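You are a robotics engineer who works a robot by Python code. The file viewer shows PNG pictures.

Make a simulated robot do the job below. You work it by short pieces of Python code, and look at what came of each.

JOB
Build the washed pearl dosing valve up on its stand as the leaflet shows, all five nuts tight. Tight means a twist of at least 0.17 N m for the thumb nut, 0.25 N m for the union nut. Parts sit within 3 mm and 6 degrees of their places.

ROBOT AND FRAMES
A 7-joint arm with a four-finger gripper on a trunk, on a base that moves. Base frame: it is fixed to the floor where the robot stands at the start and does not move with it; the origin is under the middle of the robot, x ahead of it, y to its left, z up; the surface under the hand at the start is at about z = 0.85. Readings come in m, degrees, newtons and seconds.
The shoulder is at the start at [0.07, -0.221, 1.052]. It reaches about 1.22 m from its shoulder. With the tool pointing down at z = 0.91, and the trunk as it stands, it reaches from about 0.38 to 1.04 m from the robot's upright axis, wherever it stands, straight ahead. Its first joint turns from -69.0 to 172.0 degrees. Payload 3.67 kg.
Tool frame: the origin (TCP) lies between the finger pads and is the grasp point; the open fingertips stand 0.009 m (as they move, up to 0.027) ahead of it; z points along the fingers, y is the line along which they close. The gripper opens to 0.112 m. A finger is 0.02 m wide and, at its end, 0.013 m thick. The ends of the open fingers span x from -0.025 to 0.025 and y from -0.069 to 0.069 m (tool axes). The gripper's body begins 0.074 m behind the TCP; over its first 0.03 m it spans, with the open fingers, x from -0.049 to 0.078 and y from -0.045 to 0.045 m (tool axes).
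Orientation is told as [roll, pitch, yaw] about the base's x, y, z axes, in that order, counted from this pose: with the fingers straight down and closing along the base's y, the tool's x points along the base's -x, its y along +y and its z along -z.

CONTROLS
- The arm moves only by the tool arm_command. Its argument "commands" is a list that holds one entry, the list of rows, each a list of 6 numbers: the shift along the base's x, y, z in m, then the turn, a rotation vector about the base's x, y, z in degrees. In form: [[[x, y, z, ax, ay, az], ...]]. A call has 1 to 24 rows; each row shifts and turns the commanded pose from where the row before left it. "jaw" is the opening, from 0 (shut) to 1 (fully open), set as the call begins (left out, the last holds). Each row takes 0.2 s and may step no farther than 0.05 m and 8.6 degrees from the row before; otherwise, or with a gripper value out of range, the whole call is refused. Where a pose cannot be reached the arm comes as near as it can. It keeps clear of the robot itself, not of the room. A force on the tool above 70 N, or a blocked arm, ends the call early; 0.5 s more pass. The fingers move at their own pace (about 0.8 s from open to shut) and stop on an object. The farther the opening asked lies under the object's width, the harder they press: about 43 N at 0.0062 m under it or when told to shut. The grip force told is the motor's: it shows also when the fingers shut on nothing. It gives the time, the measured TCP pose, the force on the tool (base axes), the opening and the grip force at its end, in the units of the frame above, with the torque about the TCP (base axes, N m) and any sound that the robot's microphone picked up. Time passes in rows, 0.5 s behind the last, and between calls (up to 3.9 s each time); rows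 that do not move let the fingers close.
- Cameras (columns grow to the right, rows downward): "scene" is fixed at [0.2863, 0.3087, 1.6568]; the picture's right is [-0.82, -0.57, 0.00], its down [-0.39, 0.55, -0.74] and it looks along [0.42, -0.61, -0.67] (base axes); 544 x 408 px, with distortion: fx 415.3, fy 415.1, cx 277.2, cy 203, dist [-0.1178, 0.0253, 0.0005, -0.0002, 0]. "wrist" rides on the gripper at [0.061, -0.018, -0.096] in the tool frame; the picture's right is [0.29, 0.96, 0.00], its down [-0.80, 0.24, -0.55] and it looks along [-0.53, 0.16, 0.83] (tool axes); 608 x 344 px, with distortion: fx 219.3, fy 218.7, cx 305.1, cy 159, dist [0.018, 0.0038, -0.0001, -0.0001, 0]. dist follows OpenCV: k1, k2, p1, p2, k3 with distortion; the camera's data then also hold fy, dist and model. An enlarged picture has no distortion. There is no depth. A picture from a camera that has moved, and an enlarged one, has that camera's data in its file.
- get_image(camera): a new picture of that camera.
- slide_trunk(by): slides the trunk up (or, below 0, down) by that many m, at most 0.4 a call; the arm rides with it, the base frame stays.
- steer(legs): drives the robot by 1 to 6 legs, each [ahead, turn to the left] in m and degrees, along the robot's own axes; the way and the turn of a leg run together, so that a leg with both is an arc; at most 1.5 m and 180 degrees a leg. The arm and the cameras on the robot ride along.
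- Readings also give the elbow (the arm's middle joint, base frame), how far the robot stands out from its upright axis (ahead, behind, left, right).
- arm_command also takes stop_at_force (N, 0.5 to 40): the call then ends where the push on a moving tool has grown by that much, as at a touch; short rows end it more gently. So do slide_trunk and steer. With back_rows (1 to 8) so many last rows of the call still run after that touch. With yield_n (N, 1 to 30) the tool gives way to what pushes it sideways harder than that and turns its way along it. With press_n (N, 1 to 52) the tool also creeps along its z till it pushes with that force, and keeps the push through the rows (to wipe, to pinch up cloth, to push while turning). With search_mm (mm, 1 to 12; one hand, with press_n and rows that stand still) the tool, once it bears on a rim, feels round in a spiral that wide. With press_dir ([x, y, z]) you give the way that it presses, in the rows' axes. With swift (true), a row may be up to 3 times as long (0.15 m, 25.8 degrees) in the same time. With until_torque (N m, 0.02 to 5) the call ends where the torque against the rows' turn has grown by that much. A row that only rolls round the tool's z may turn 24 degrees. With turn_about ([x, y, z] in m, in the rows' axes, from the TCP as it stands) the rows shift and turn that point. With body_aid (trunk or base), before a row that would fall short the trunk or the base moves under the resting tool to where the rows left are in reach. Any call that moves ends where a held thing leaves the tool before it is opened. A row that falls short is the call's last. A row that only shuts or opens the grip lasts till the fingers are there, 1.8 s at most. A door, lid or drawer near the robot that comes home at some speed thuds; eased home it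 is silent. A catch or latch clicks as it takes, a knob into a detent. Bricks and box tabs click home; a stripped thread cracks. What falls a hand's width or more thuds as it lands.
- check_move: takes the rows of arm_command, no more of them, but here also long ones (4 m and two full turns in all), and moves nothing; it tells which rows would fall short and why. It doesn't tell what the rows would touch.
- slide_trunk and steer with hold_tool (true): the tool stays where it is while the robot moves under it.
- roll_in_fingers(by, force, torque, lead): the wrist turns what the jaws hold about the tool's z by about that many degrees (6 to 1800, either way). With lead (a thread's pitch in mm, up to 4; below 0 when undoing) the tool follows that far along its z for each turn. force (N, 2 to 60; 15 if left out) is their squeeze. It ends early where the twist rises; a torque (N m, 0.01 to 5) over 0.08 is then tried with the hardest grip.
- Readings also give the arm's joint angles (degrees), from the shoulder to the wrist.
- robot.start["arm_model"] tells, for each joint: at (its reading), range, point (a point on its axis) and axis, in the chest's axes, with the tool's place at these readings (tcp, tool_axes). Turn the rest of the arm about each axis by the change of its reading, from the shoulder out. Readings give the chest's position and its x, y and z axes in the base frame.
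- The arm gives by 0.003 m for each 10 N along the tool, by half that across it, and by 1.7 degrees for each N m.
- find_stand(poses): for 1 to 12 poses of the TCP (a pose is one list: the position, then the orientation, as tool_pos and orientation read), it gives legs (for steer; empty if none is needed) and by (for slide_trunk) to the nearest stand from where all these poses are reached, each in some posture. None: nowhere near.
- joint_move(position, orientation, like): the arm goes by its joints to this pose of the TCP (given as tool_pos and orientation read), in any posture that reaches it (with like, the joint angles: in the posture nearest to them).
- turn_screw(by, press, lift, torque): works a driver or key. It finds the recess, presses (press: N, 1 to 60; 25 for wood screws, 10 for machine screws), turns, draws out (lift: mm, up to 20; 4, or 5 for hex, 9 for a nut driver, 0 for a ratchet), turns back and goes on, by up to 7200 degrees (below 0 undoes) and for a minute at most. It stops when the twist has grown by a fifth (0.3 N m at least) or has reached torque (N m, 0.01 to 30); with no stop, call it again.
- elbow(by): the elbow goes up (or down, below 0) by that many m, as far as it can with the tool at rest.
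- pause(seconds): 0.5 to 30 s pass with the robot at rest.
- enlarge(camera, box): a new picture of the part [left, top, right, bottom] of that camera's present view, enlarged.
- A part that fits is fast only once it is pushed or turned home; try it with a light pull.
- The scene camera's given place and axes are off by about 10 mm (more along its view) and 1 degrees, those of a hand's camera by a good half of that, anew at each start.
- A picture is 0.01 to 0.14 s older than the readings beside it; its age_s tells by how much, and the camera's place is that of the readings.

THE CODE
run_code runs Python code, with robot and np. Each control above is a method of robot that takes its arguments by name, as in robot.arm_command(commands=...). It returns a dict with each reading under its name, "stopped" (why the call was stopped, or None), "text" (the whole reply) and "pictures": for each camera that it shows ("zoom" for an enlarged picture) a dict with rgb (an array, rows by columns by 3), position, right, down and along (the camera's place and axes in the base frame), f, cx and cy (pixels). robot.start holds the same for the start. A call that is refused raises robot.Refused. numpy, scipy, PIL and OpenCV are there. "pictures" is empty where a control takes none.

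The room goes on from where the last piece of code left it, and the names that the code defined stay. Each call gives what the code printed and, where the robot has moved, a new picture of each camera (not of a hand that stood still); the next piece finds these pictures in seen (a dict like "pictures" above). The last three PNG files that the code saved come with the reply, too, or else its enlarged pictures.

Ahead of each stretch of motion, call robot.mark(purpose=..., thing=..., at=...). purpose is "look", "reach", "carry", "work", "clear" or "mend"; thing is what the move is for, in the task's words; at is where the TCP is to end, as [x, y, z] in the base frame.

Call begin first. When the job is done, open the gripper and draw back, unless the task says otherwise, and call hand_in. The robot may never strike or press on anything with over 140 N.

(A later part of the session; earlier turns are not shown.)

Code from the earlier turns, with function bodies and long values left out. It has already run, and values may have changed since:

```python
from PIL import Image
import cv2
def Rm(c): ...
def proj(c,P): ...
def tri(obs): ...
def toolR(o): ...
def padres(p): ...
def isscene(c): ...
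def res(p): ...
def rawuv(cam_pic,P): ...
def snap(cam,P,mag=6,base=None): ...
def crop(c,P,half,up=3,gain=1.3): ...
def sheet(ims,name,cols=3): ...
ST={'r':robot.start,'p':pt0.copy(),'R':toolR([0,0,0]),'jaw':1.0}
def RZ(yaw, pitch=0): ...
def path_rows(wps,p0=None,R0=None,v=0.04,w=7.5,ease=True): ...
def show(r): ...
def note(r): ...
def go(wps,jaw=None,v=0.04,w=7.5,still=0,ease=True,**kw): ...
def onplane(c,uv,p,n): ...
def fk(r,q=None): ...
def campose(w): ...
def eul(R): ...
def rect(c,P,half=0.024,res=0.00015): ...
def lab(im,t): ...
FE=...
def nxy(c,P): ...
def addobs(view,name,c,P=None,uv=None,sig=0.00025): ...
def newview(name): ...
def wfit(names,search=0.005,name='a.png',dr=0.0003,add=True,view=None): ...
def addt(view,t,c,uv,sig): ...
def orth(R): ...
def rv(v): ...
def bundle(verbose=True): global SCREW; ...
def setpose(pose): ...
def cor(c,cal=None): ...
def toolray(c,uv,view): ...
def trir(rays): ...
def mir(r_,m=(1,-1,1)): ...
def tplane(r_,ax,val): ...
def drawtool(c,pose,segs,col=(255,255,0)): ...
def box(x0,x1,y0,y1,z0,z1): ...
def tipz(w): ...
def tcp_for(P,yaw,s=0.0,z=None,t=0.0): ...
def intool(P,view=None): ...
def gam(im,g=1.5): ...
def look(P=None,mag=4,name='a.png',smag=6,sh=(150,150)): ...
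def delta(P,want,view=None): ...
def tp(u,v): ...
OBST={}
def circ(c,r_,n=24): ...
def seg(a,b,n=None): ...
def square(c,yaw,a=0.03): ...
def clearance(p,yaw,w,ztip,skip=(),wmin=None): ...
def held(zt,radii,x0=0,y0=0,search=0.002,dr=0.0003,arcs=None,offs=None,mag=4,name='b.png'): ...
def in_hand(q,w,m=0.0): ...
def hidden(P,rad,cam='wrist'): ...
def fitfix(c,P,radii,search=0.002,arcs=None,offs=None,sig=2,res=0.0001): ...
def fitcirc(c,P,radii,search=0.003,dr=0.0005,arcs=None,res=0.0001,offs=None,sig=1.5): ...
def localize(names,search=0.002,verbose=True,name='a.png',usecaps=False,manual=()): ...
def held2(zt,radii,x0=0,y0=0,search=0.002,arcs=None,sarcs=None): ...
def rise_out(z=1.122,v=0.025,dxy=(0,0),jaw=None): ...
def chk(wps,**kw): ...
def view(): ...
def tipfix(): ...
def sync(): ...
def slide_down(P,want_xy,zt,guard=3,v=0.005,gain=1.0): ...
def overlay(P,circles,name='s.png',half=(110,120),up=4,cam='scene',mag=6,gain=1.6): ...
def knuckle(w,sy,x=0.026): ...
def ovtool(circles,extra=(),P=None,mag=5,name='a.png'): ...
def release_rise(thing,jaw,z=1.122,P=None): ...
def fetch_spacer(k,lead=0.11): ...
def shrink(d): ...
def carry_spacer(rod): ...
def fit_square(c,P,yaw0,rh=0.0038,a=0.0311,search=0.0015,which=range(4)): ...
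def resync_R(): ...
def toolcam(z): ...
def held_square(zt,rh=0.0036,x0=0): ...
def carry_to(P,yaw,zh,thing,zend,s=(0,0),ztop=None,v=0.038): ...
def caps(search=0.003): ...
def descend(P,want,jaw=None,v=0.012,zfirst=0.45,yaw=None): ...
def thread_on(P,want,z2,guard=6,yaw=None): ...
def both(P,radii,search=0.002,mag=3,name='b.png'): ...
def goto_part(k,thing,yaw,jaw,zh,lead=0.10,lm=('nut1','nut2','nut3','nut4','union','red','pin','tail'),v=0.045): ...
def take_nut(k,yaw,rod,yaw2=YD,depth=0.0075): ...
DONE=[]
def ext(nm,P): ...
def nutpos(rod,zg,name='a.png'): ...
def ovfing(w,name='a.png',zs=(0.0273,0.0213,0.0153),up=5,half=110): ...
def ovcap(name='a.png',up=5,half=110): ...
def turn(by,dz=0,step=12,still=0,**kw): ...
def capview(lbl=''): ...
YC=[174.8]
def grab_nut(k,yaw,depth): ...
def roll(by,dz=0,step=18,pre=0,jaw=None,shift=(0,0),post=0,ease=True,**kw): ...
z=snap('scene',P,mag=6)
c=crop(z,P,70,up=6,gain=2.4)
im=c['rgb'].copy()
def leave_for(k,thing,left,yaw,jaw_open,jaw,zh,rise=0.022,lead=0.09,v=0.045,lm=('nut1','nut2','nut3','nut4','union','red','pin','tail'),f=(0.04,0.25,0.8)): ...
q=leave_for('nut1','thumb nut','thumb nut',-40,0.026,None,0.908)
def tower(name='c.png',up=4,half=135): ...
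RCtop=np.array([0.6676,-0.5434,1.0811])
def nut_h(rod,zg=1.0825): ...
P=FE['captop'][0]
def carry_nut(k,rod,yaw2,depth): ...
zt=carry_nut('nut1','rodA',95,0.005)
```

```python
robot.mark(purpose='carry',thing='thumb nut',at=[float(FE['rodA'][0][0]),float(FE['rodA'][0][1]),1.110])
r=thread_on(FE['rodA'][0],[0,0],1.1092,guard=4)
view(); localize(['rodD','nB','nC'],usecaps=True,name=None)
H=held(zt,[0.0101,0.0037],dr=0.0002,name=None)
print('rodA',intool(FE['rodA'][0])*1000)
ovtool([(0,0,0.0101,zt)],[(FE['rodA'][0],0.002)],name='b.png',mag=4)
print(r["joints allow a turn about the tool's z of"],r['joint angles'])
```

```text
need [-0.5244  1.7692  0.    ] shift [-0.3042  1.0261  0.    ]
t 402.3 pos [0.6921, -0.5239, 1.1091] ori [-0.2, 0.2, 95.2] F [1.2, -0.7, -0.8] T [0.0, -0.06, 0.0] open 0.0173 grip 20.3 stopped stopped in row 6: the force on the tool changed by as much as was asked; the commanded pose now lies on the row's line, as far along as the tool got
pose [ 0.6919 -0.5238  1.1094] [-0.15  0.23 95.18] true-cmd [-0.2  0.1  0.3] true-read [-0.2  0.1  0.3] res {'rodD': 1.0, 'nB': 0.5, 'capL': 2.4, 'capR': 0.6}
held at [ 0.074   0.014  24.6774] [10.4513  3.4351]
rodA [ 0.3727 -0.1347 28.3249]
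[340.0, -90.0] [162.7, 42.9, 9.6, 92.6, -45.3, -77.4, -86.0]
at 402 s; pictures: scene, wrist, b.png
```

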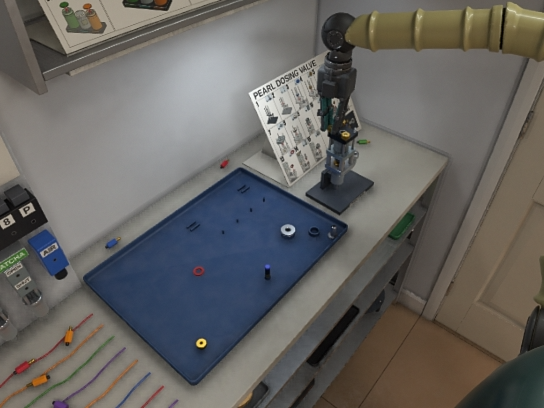

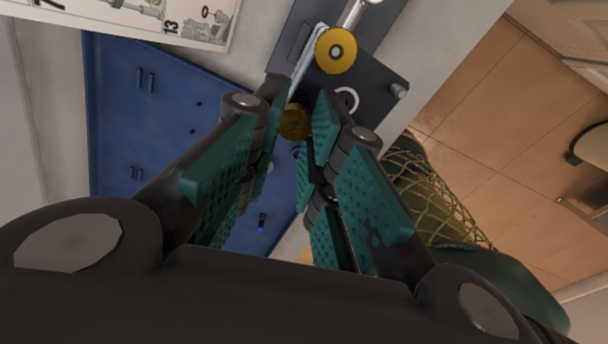

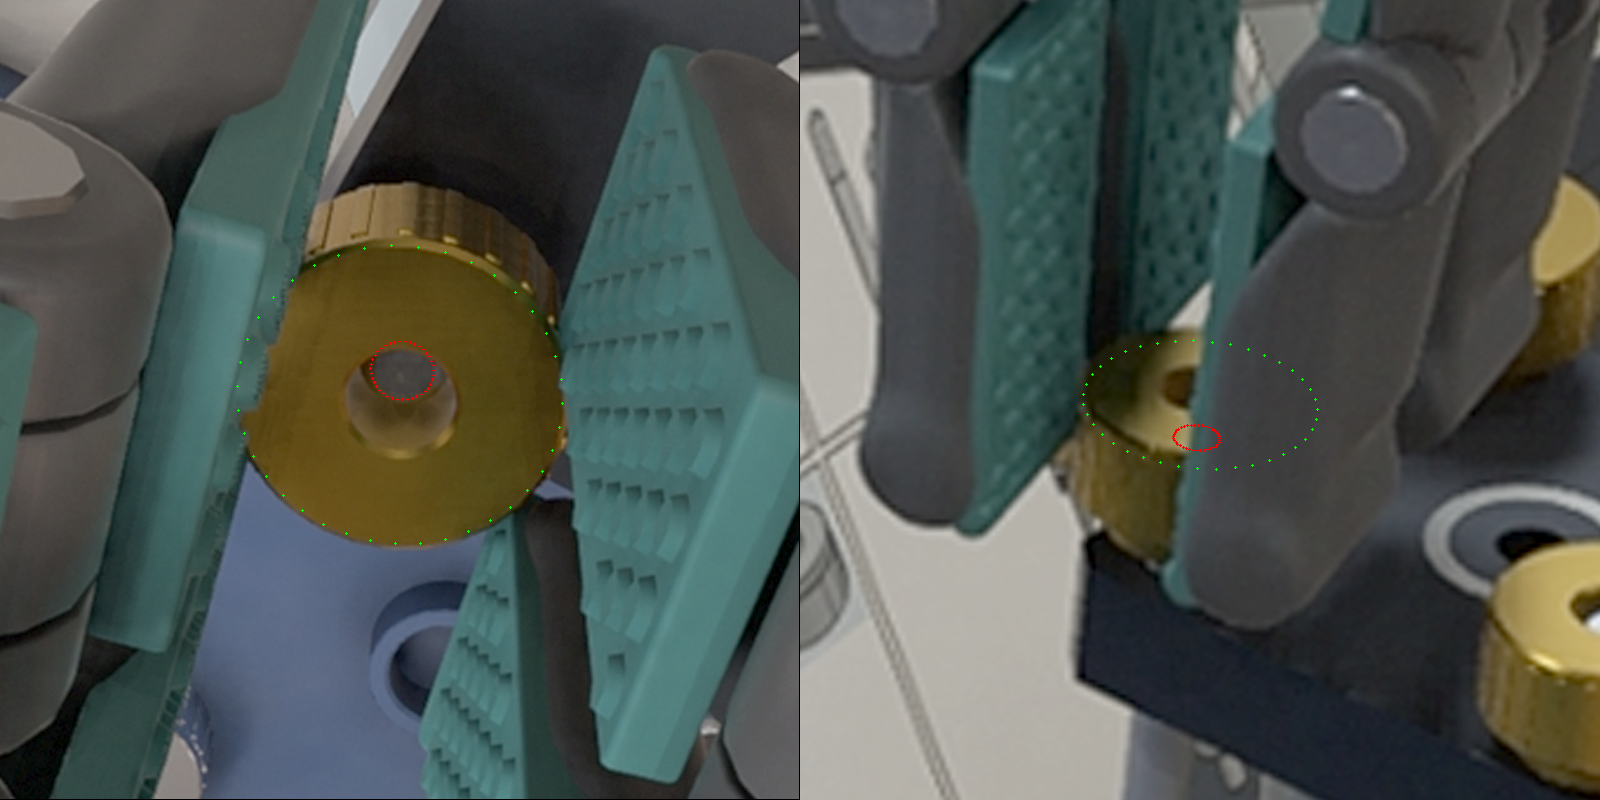

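```python
def back(to,rise=0.008,dz=0.0,jaw=0.025,shift=(0,0)):
    """open, lift over the neighbours, swing back anticlockwise, come down"""
    by=to-YC[0]; mid=by-8-8-8-6-3; n=int(np.ceil(mid/22)); ax=-ST['R'][:,2]; fall=-(rise-dz)
    seq=[(0,0)]*2+[(rise/2,8)]*2+[(0,mid/n)]*n+[(fall*0.35,8),(fall*0.4,6),(fall*0.25,3)]
    rows=[list(map(float,np.r_[0,0,z,ax*a])) for z,a in seq]
    rows[-3][0]=float(shift[0]); rows[-3][1]=float(shift[1])
    r=robot.arm_command(commands=[rows],jaw=jaw/0.1124); ST['jaw']=jaw
    assert not r['stopped'],r['text']
    ST['R']=rv(np.radians(ax*by))@ST['R']; ST['p']=ST['p']+[shift[0],shift[1],dz]; YC[0]=to; note(r); show(r); return r
def seenut(rod,zg,lm):
    view(); localize(lm,usecaps=True,name=None)
    P=np.r_[FE[rod][0][:2],zg]; zw=snap('wrist',P,mag=4); Q,rr,ov=fitcirc(zw,P,[0.0101,0.0037],search=0.002,dr=0.0002,sig=2)
    X=nut_h(rod,zg); q=intool(np.r_[P[:2],X[2]]); print('nut in hand',q*1000,'depth',27.3-q[2]*1000,'wrist off',(Q-P)*1000); return X,q
YC[0]=95.2; ST['R']=RZ(95.2)
robot.mark(purpose='work',thing='thumb nut',at=[0.6921,-0.5243,1.105])
y0=YC[0]; r=roll(-280,dz=-0.00078,until_torque=0.15); TURN=y0-YC[0]
assert not r['stopped']
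r=back(95.2,dz=-0.002)
X,q=seenut('rodA',1.085,['rodD','nB','nC']); tower('a.png')
```

```text
t 406.0 pos [0.6923, -0.5243, 1.1086] ori [0.1, -0.1, 174.7] F [-2.0, -6.6, -3.4] T [-0.1, 0.04, 0.0] open 0.0167 grip 19.5 stopped None
t 411.2 pos [0.6931, -0.525, 1.1076] ori [0.1, 0.0, 95.1] F [-0.3, 0.4, 0.0] T [0.0, 0.01, -0.01] open 0.0251 grip 0.1 stopped None
pose [ 0.692  -0.5249  1.1079] [ 0.15  0.04 95.07] true-cmd [-0.1 -1.   1.6] true-read [-1.1  0.1  0.3] res {'rodD': 1.1, 'nB': 0.4, 'capL': 0.6, 'capR': 0.8}
rodA nut top [ 0.6923 -0.5242  1.0852] off [0.1451 0.0713]
nut in hand [-0.6355 -0.1992 22.706 ] depth 4.594044062973062 wrist off [-0.0039 -0.2537  0.    ]
at 411 s; pictures: scene, wrist, a.png
```

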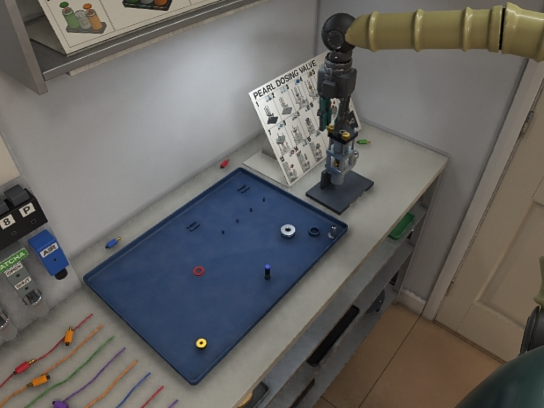

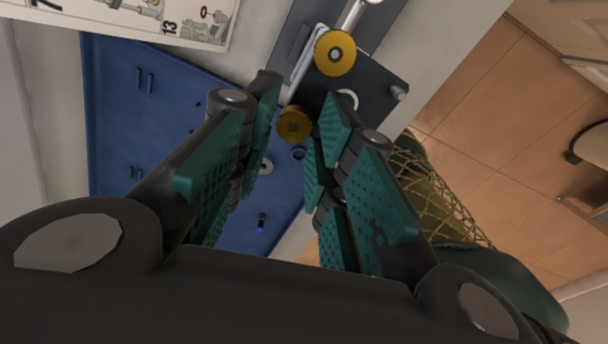

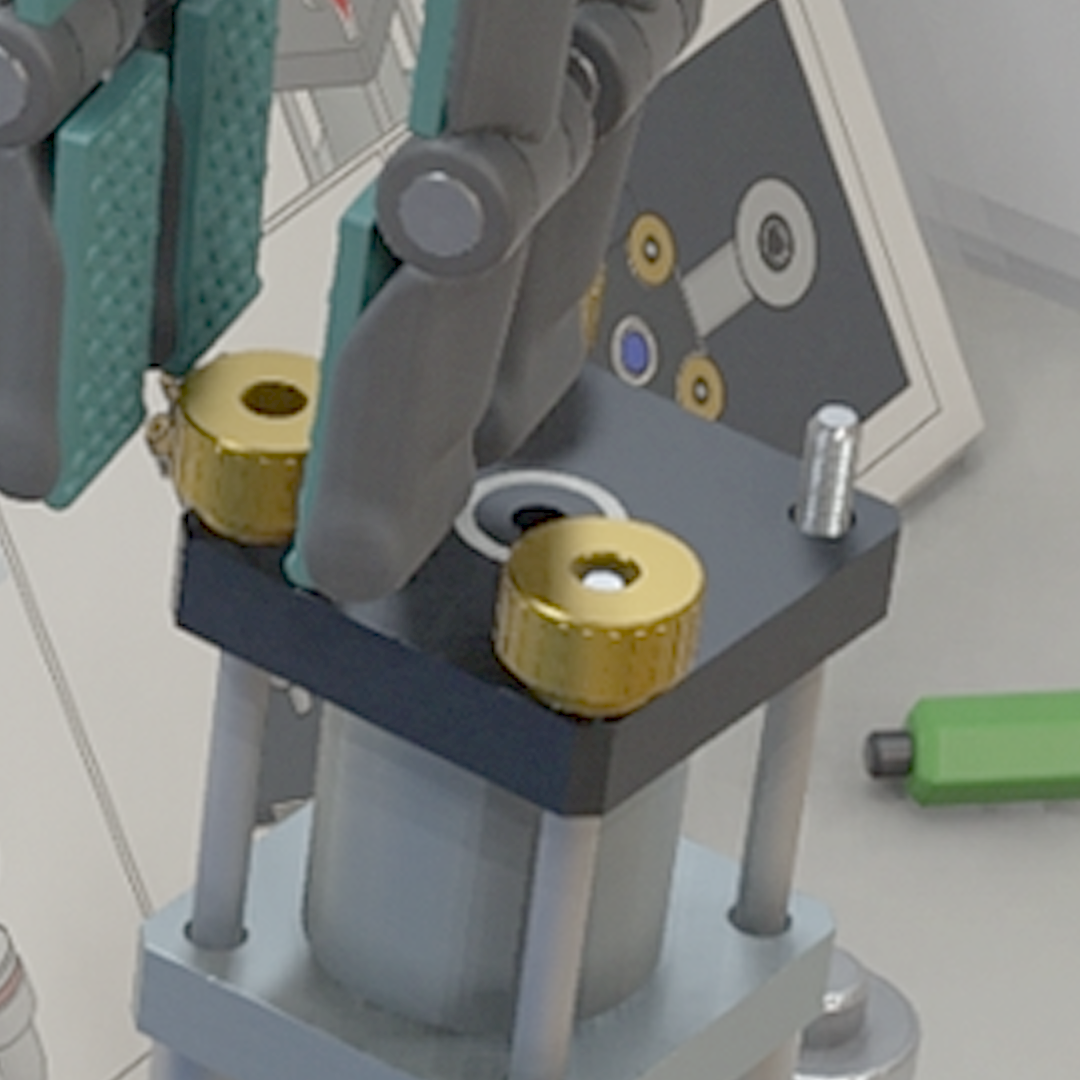

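```python
for i in range(2):
    y0=YC[0]; r=roll(-280,dz=-0.00078,pre=2,jaw=0.0135,until_torque=0.15); TURN+=y0-YC[0]
    if r['stopped']: break
    r=back(95.2,dz=0.0 if i==0 else -0.001)
    X,q=seenut('rodA',1.0845-0.0008*i,['rodD','nB','nC'])
    if not 3.2<27.3-q[2]*1000<7.5: break
print(TURN); tower('a.png')
```

```text
t 415.6 pos [0.6924, -0.5245, 1.1082] ori [0.0, 0.2, 175.1] F [-0.6, -5.0, -0.1] T [-0.03, 0.04, 0.04] open 0.0167 grip 19.0 stopped None
t 420.9 pos [0.6919, -0.523, 1.1089] ori [0.0, 0.3, 95.0] F [-0.4, 0.4, -0.2] T [0.01, 0.04, 0.0] open 0.0254 grip 0.0 stopped None
pose [ 0.6916 -0.5234  1.1084] [ 0.02  0.33 95.  ] true-cmd [-0.5  0.5  2.9] true-read [-0.3 -0.4 -0.5] res {'rodD': 0.8, 'nB': 0.3, 'capL': 0.5, 'capR': 0.2}
rodA nut top [ 0.6923 -0.5242  1.0844] off [0.1549 0.0761]
nut in hand [ 0.6938 -0.4376 23.9696] depth 3.3304420564430792 wrist off [ 0.087  -0.4408  0.    ]
t 425.3 pos [0.6916, -0.5259, 1.1065] ori [-0.3, 0.2, 174.6] F [0.6, -2.8, 0.4] T [-0.03, 0.04, 0.02] open 0.0168 grip 19.1 stopped None
t 429.8 pos [0.6932, -0.5235, 1.1061] ori [-0.2, 0.1, 95.0] F [0.5, 0.3, 0.3] T [-0.01, 0.02, 0.01] open 0.025 grip 0.0 stopped None
pose [ 0.6921 -0.5231  1.1062] [-0.17  0.13 95.  ] true-cmd [0.  0.8 2.5] true-read [-1.1  0.4  0.1] res {'rodD': 1.2, 'nB': 0.4, 'capL': 0.5, 'capR': 1.1}
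rodA nut top [ 0.6923 -0.5241  1.0837] off [0.1911 0.0939]
nut in hand [ 1.0661  0.1715 22.5817] depth 4.718337365096641 wrist off [ 0.1052 -0.4217  0.    ]
840.0
at 430 s; pictures: scene, wrist, a.png
```

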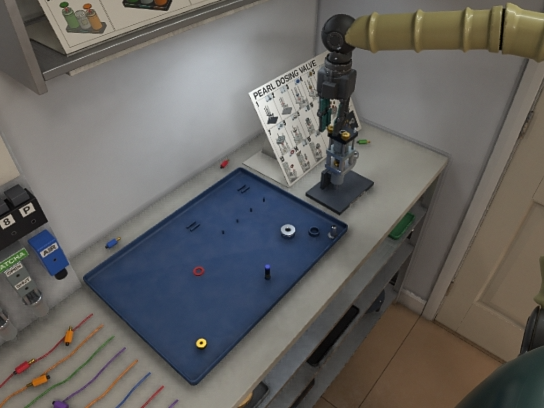

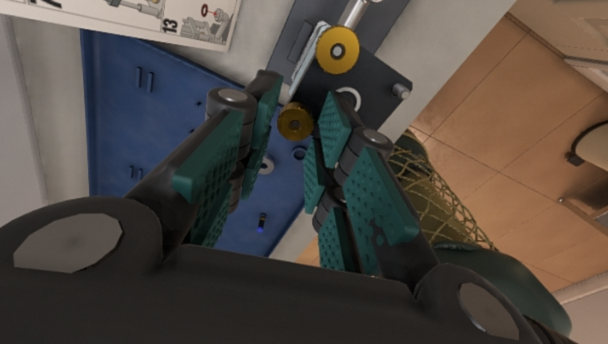

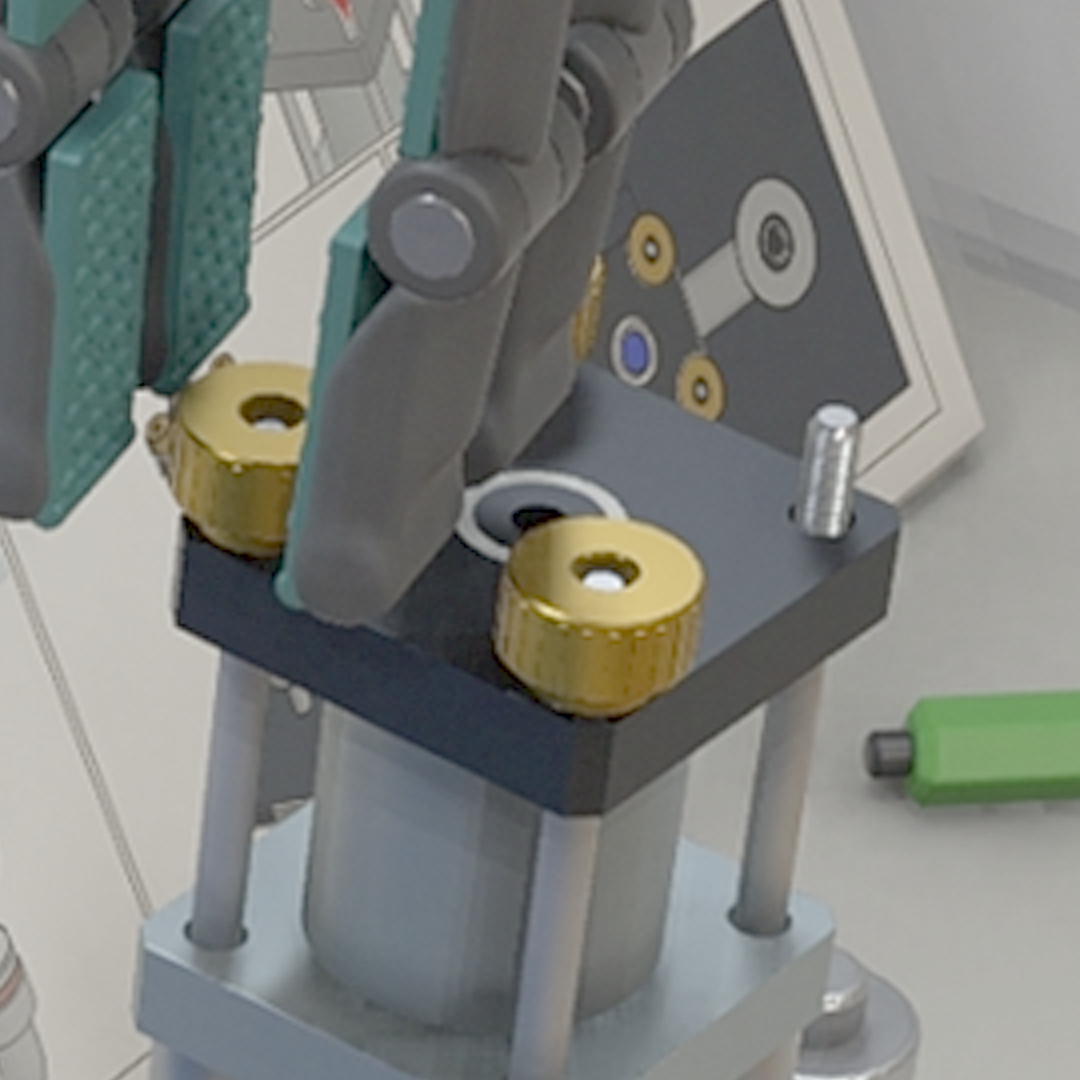

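```python
y0=YC[0]; r=roll(-280,dz=-0.00078,pre=2,step=14.5,jaw=0.0095,until_torque=0.2); TURN+=y0-YC[0]
print(TURN,YC[0]); tower('a.png')
```

```text
t 435.2 pos [0.692, -0.5246, 1.1057] ori [0.0, 0.4, 175.2] F [-1.2, -6.0, -0.4] T [-0.03, 0.03, 0.21] open 0.0168 grip 43.0 stopped None
1120.0 -184.8
at 435 s; pictures: scene, wrist, a.png
```

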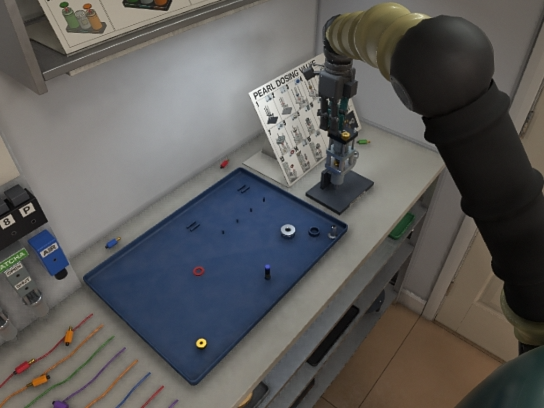

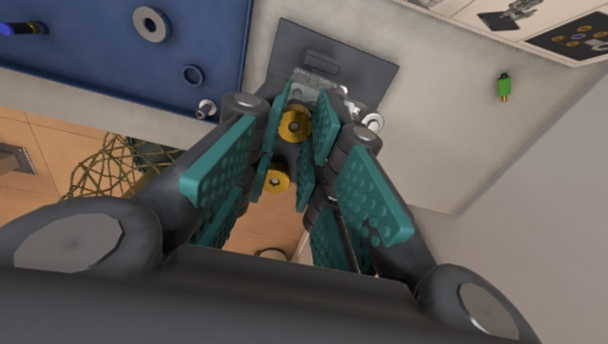

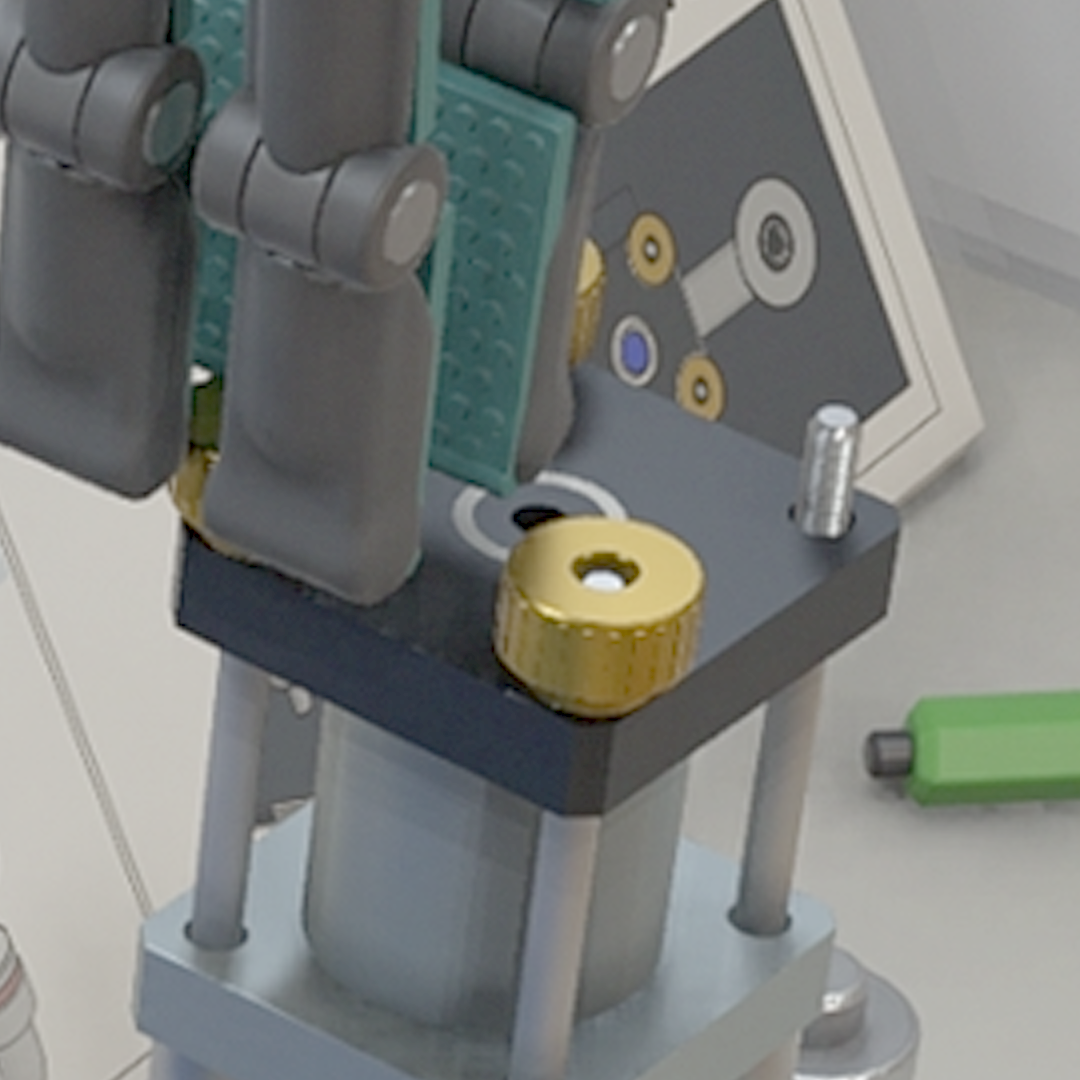

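```python
y0=YC[0]; r=roll(-18,step=3,ease=False,post=3,until_torque=0.1); TURN+=y0-YC[0]
print(TURN,YC[0],r.get('mean force')); print(r['text'])
```

```text
t 436.6 pos [0.6921, -0.5246, 1.1057] ori [0.2, 0.4, 164.6] F [-0.3, -2.7, -0.1] T [0.01, 0.03, -0.11] open 0.0168 grip 42.6 stopped stopped in row 4: the torque grew by the amount asked; the commanded pose is now the measured one
1130.6 -195.40000000000003 None
t: 436.6
tool_pos: [0.6921, -0.5246, 1.1057]
orientation: [0.2, 0.4, 164.6]
ft_force: [-0.3, -2.7, -0.1]
torque: [0.01, 0.03, -0.11]
opening: 0.0168
gripper_force: 42.6
joint angles: [143.3, -9.6, -49.9, 92.9, 35.2, -70.9, 141.8]
elbow: [0.3959, -0.1582, 1.4514]
joints allow a turn about the tool's z of: [50.0, -360.0]
trunk travel left (down, up): [-0.501, 0.339]
robot x, y, heading: [-0.0009, -0.0001, -0.4]
stands out: [0.78, 0.28, 0.3, 0.587]
chest position: [-0.0011, -0.0011, 1.0523]
chest axes: [[1.0, 0.0002, -0.0002], [-0.0002, 1.0, 0.0007], [0.0002, -0.0007, 1.0]]
stopped in row 4: the torque grew by the amount asked; the commanded pose is now the measured one
at 437 s; pictures: scene, wrist
```

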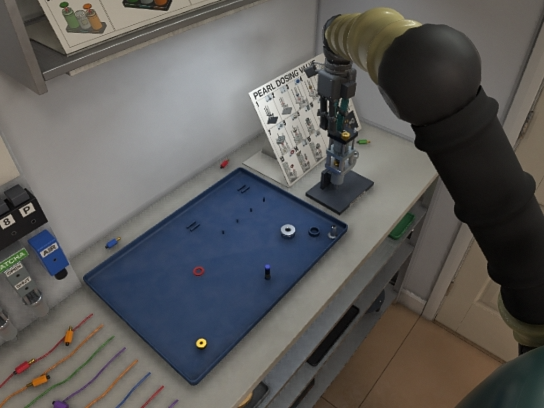

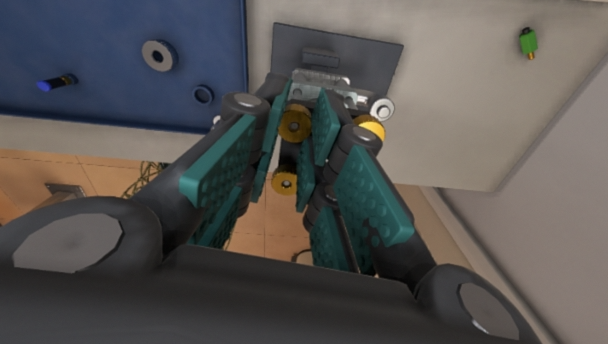

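```python
DONE.append('rodA')
q=leave_for('nut4','thumb nut','thumb nut',-40,0.0255,None,0.908,f=(0.03,0.17,0.88),v=0.047)
print(ST['r']['joint angles'],ST['r']['elbow'])
ovtool([(0,0,0.0105,q[2])],[(FE['nut4'][0],0.0101)],name='b.png',mag=3)
tower()
for k in 'ABC':
    X=nut_h('rod'+k); FE['n'+k]=[np.r_[FE['rod'+k][0][:2],X[2]],[0.0101,0.0037]]
```

```text
21 every row is in reach
t 437.4 pos [0.6921, -0.5243, 1.106] ori [0.0, 0.4, 165.1] F [-0.2, -0.6, -0.2] T [0.01, 0.03, 0.0] open 0.0255 grip 0.0 stopped None
t 442.5 pos [0.6607, 0.0427, 0.911] ori [0.1, 0.5, -39.6] F [-0.4, -0.1, -0.6] T [0.0, 0.03, 0.01] open 0.0255 grip 0.1 stopped None
pose [0.6599 0.0411 0.9107] [  0.09   0.47 -39.59] true-cmd [-0.3  0.1  2.7] true-read [-0.8 -1.6 -0.3] res {'nut4': 0.5, 'capL': 0.9, 'capR': 0.9}
nut4 [-0.656   0.0405 43.6795]
[150.2, -12.9, 20.2, 107.3, 1.6, -40.7, 62.2] [0.3496, -0.0944, 1.4738]
rodA nut top [ 0.6938 -0.5234  1.082 ] off [1.6336 0.8065]
rodB nut top [ 0.6864 -0.5681  1.083 ] off [-0.3502 -0.161 ]
rodC nut top [ 0.6488 -0.5187  1.0823] off [0.356  0.1572]
at 443 s; pictures: scene, wrist, a.png, b.png, c.png
```

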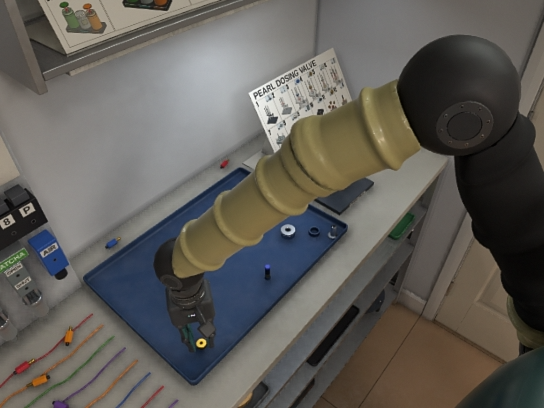

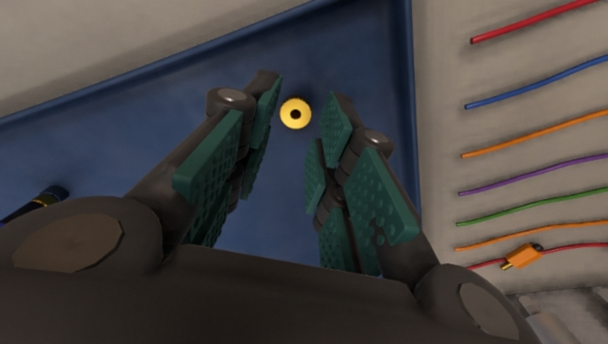

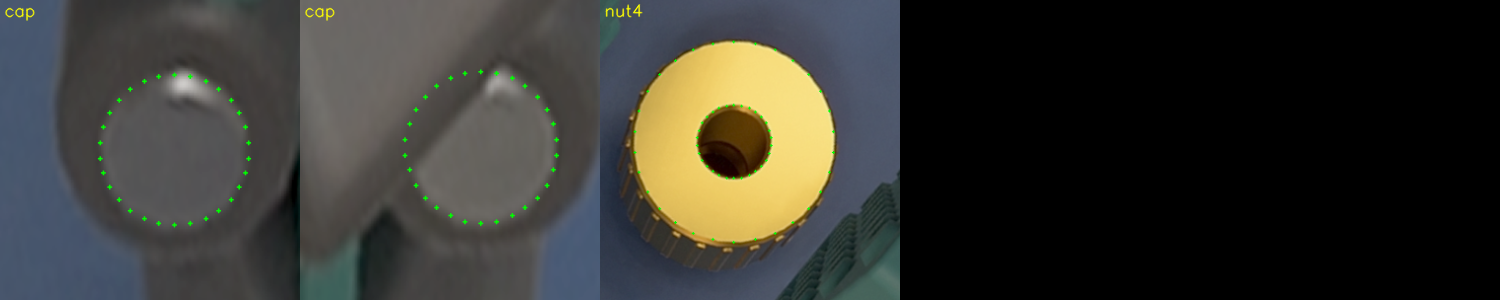

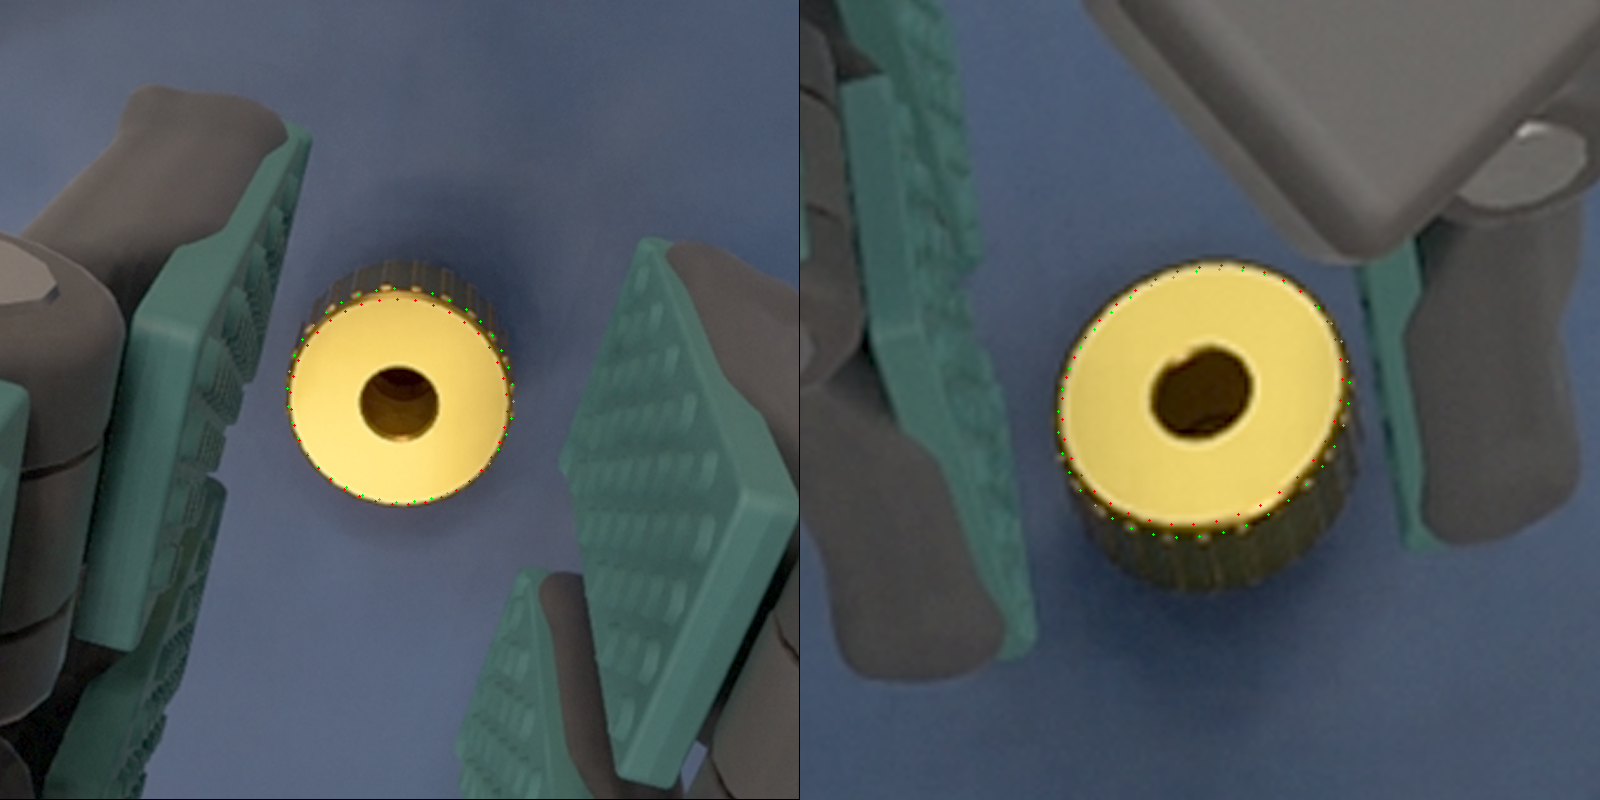

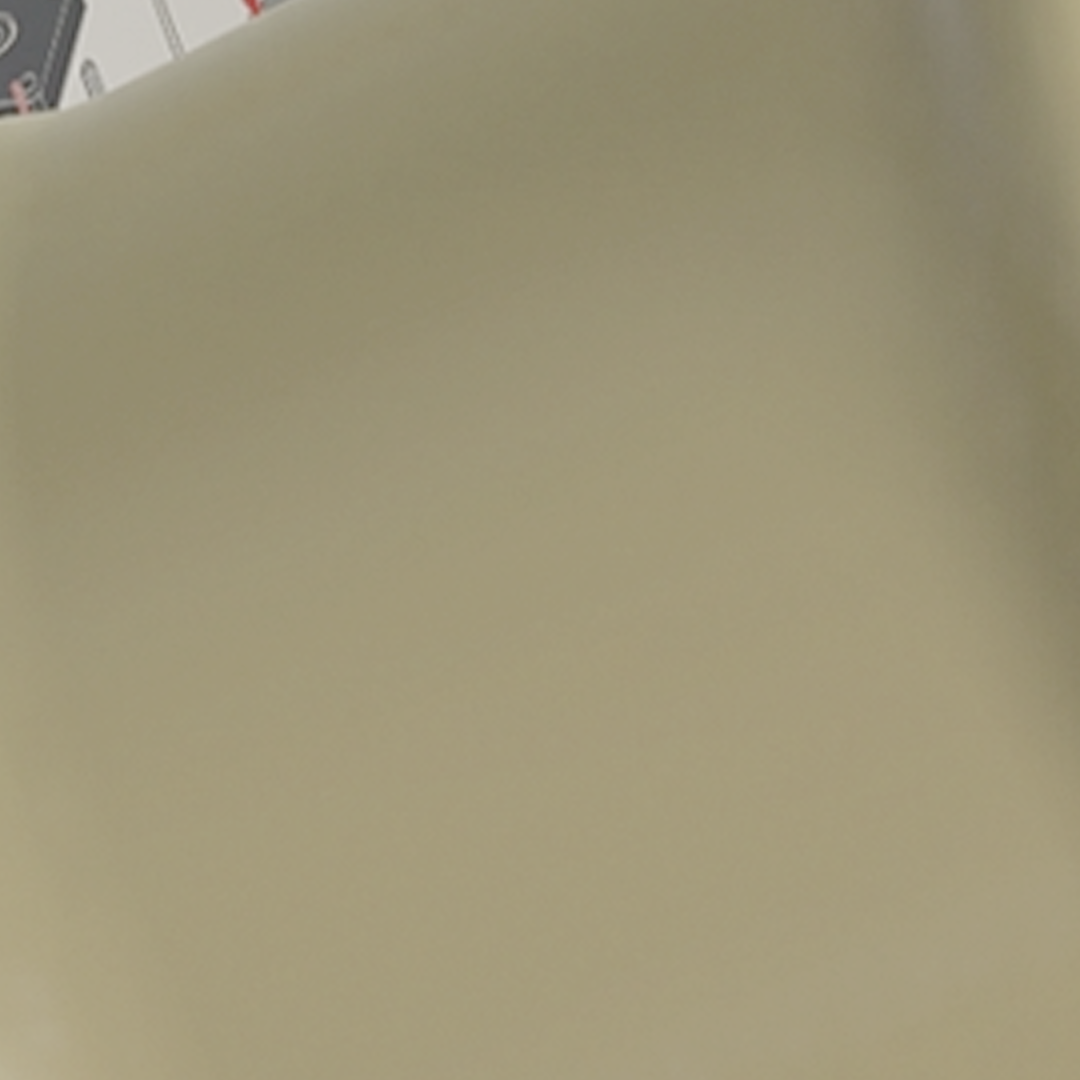

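```python
for k,zz in(('A',1.0829),('B',1.0825),('C',1.0829)): FE['n'+k][0][2]=zz
grab_nut('nut4',-40,0.0055)
def carry_nut(k,rod,yaw2,depth):
    del OBST[k]
    r=carry_to(FE[rod][0],yaw2,1.0811+0.0272-depth+0.0133+0.007,'thumb nut',1.108,v=0.047); YC[0]=yaw2
    view(); localize(['n'+x[-1] for x in DONE]+['port'],usecaps=True)
    H=held(0.0272-depth,[0.0101,0.0037],dr=0.0002,name=None); zt=0.0272-depth+H[0]*2.05
    print(rod,intool(FE[rod][0])*1000,'top',zt)
    ovtool([(0,0,0.0105,zt),(0,0,0.011,zt+0.0095),(0,0,0.007,zt+0.0133)],[(FE[rod][0],0.002)],name='b.png',mag=4)
    return zt
# dry run of the row count and reach
N=FE['rodD'][0]; p0=np.array([0.660,0.041,0.889]); u=np.r_[(p0-N)[:2],0]; u/=np.linalg.norm(u); y0=-40; yaw=95; zh=1.1231; ztop=zh+0.018
wps=[(p0+[0,0,0.045],None),(p0-0.03*u+[0,0,0.11],RZ(y0+0.2*(yaw-y0))),(np.r_[N[:2],ztop-0.012]+0.14*u,RZ(y0+0.85*(yaw-y0))),(np.r_[N[:2],ztop+0.003]+0.06*u,RZ(yaw)),([N[0],N[1],ztop],None),([N[0],N[1],zh],None)]
print(len(path_rows(wps,v=0.047)[0]))
zt=carry_nut('nut4','rodD',95,0.0055)
```

```text
shift [  0.4158  -0.246  -21.984 ]
t 443.6 pos [0.661, 0.0414, 0.8881] ori [-0.2, 0.0, -39.5] F [0.2, -0.2, 1.3] T [0.0, -0.03, 0.03] open 0.0255 grip 0.1 stopped None
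t 444.3 pos [0.6613, 0.0413, 0.8877] ori [-0.2, 0.0, -39.5] F [0.0, 0.6, 0.2] T [0.01, -0.01, 0.02] open 0.017 grip 19.3 stopped None
held at [-0.5652  0.091  21.7   ] [10.2681  3.7601]
22
22 every row is in reach
t 450.1 pos [0.6448, -0.5606, 1.1194] ori [-0.3, -0.1, 95.1] F [0.3, 0.3, -0.1] T [0.03, -0.02, 0.04] open 0.017 grip 19.7 stopped None
pose [ 0.645 -0.561  1.119] [-0.26 -0.14 95.07] true-cmd [ 2.   1.6 -4.1] true-read [ 0.2 -0.4 -0.4] res {'nB': 0.4, 'port': 0.3, 'capL': 0.8, 'capR': 0.3}
held at [-0.3949  0.0342 21.7   ] [10.5452  3.4009]
rodD [ 1.4917  2.2981 37.8081] top 0.020890447224259517
at 450 s; pictures: scene, wrist, a.png, b.png
```

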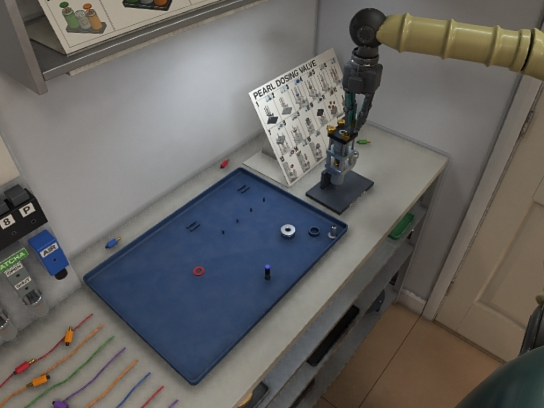

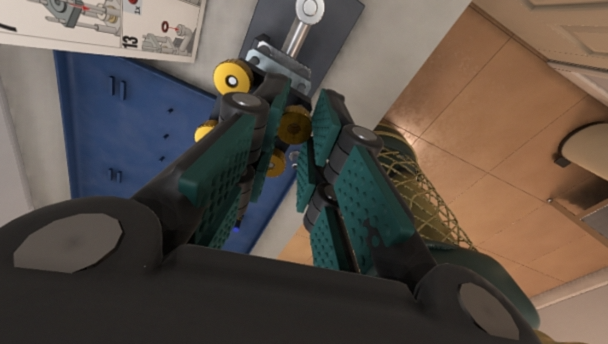

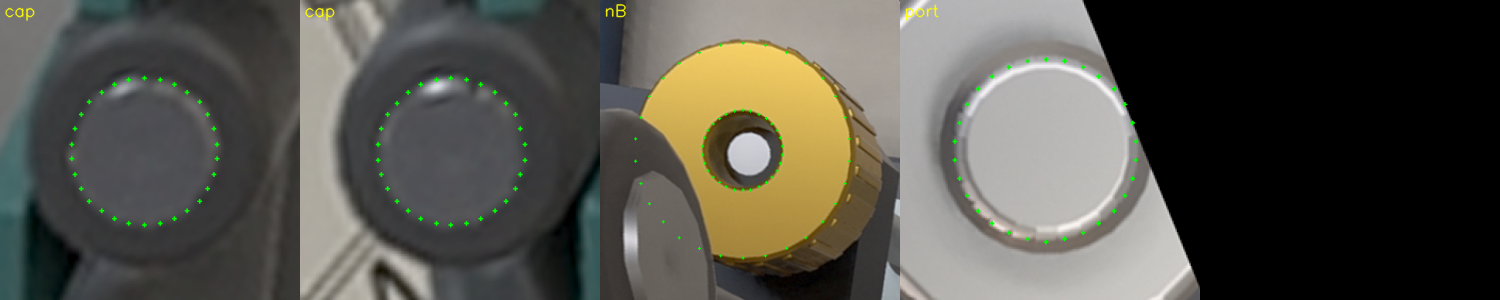

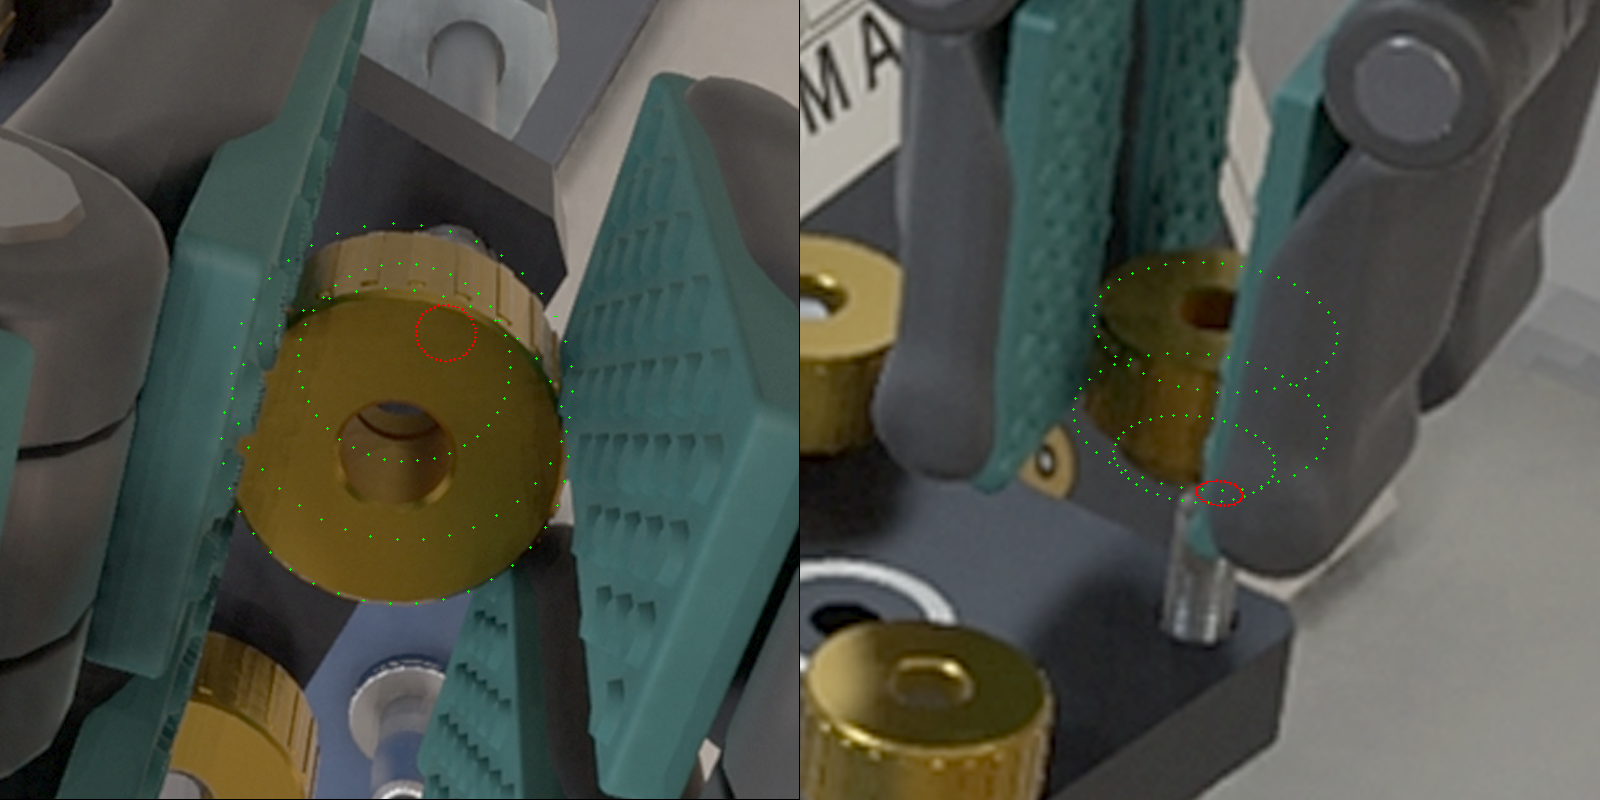

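```python
zt=0.0202
robot.mark(purpose='carry',thing='thumb nut',at=[float(FE['rodD'][0][0]),float(FE['rodD'][0][1]),1.106])
r=thread_on(FE['rodD'][0],[0,0],1.1048,guard=4)
view(); localize(['nB','port'],usecaps=True,name=None)
H=held(zt,[0.0101,0.0037],dr=0.0002,name=None)
print('rodD',intool(FE['rodD'][0])*1000)
ovtool([(0,0,0.0101,zt)],[(FE['rodD'][0],0.002)],name='b.png',mag=4)
print(r["joints allow a turn about the tool's z of"],r['joint angles'])
```

```text
need [-2.1574 -1.6888  0.    ] shift [-1.3699 -1.0724  0.    ]
t 452.1 pos [0.6433, -0.5623, 1.1065] ori [-0.2, -0.2, 95.1] F [-0.9, 1.2, -0.3] T [0.02, 0.03, 0.0] open 0.017 grip 19.3 stopped None
pose [ 0.6433 -0.5625  1.1067] [-0.19 -0.2  95.09] true-cmd [0.4 0.2 1.9] true-read [-0.  -0.2  0.2] res {'port': 0.1, 'capL': 0.8, 'capR': 0.7}
held at [ 0.3477 -0.0551 20.2   ] [10.3631  3.3973]
rodD [ 0.1954  0.3438 25.555 ]
[340.0, -90.0] [166.9, 57.4, 17.1, 96.5, -58.2, -87.7, -80.5]
at 452 s; pictures: scene, wrist, b.png
```

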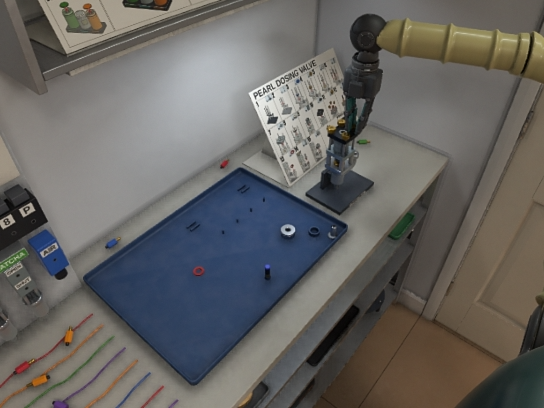

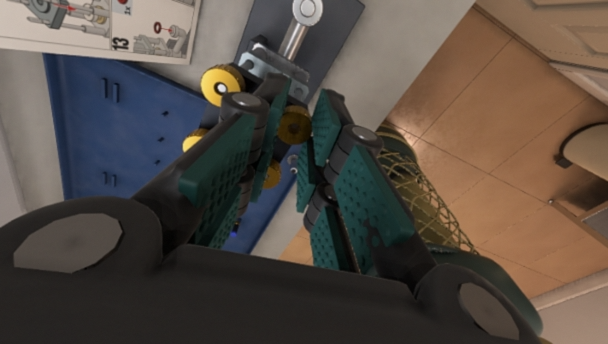

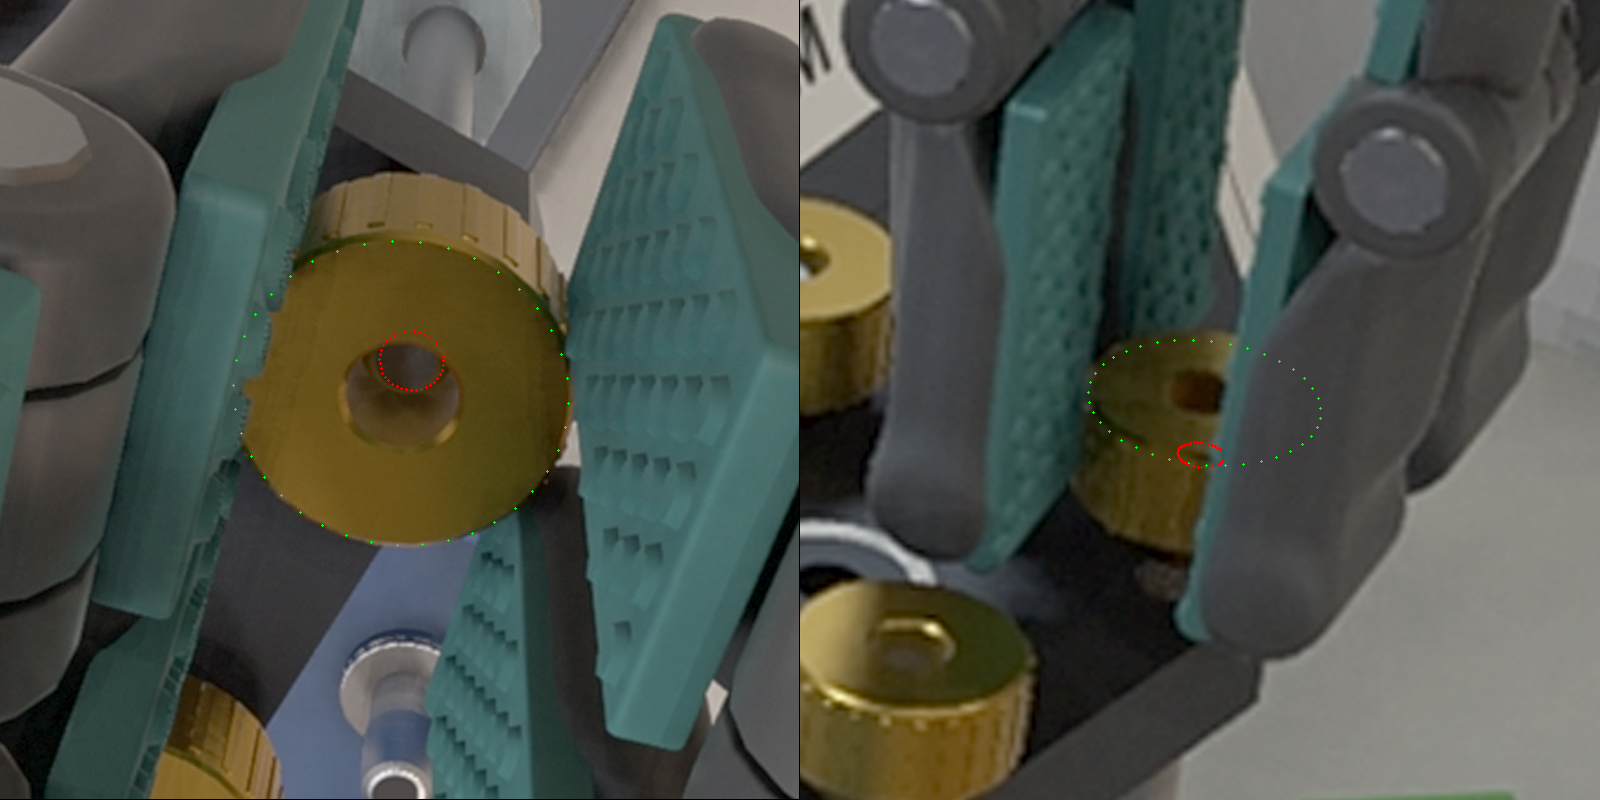

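```python
r=robot.arm_command(commands=[[[0,0,-0.001,0,0,0]]*3],stop_at_force=3); ST['p']=np.array(r['tool_pos']); note(r); show(r)
view(); localize(['nB','port'],usecaps=True,name=None)
H=held(zt,[0.0101,0.0037],dr=0.0002,name=None)
print('rodD',intool(FE['rodD'][0])*1000)
```

```text
t 453.2 pos [0.6431, -0.5621, 1.1053] ori [-0.3, -0.3, 95.1] F [-0.7, 3.9, 0.1] T [0.04, 0.06, -0.04] open 0.017 grip 19.3 stopped stopped in row 3: the force on the tool changed by as much as was asked; the commanded pose now lies on the row's line, as far along as the tool got
pose [ 0.643  -0.5623  1.1056] [-0.23 -0.29 95.06] true-cmd [-0.1 -0.2  0.3] true-read [-0.1 -0.2  0.3] res {'port': 0.5, 'capL': 1.1, 'capR': 0.2}
held at [ 0.314  -0.0774 20.2   ] [10.3356  3.3787]
rodD [ 0.4069  0.127  24.4198]
at 453 s; pictures: scene, wrist, 1052_zoom.png, 1053_zoom.png, 1054_zoom.png
```

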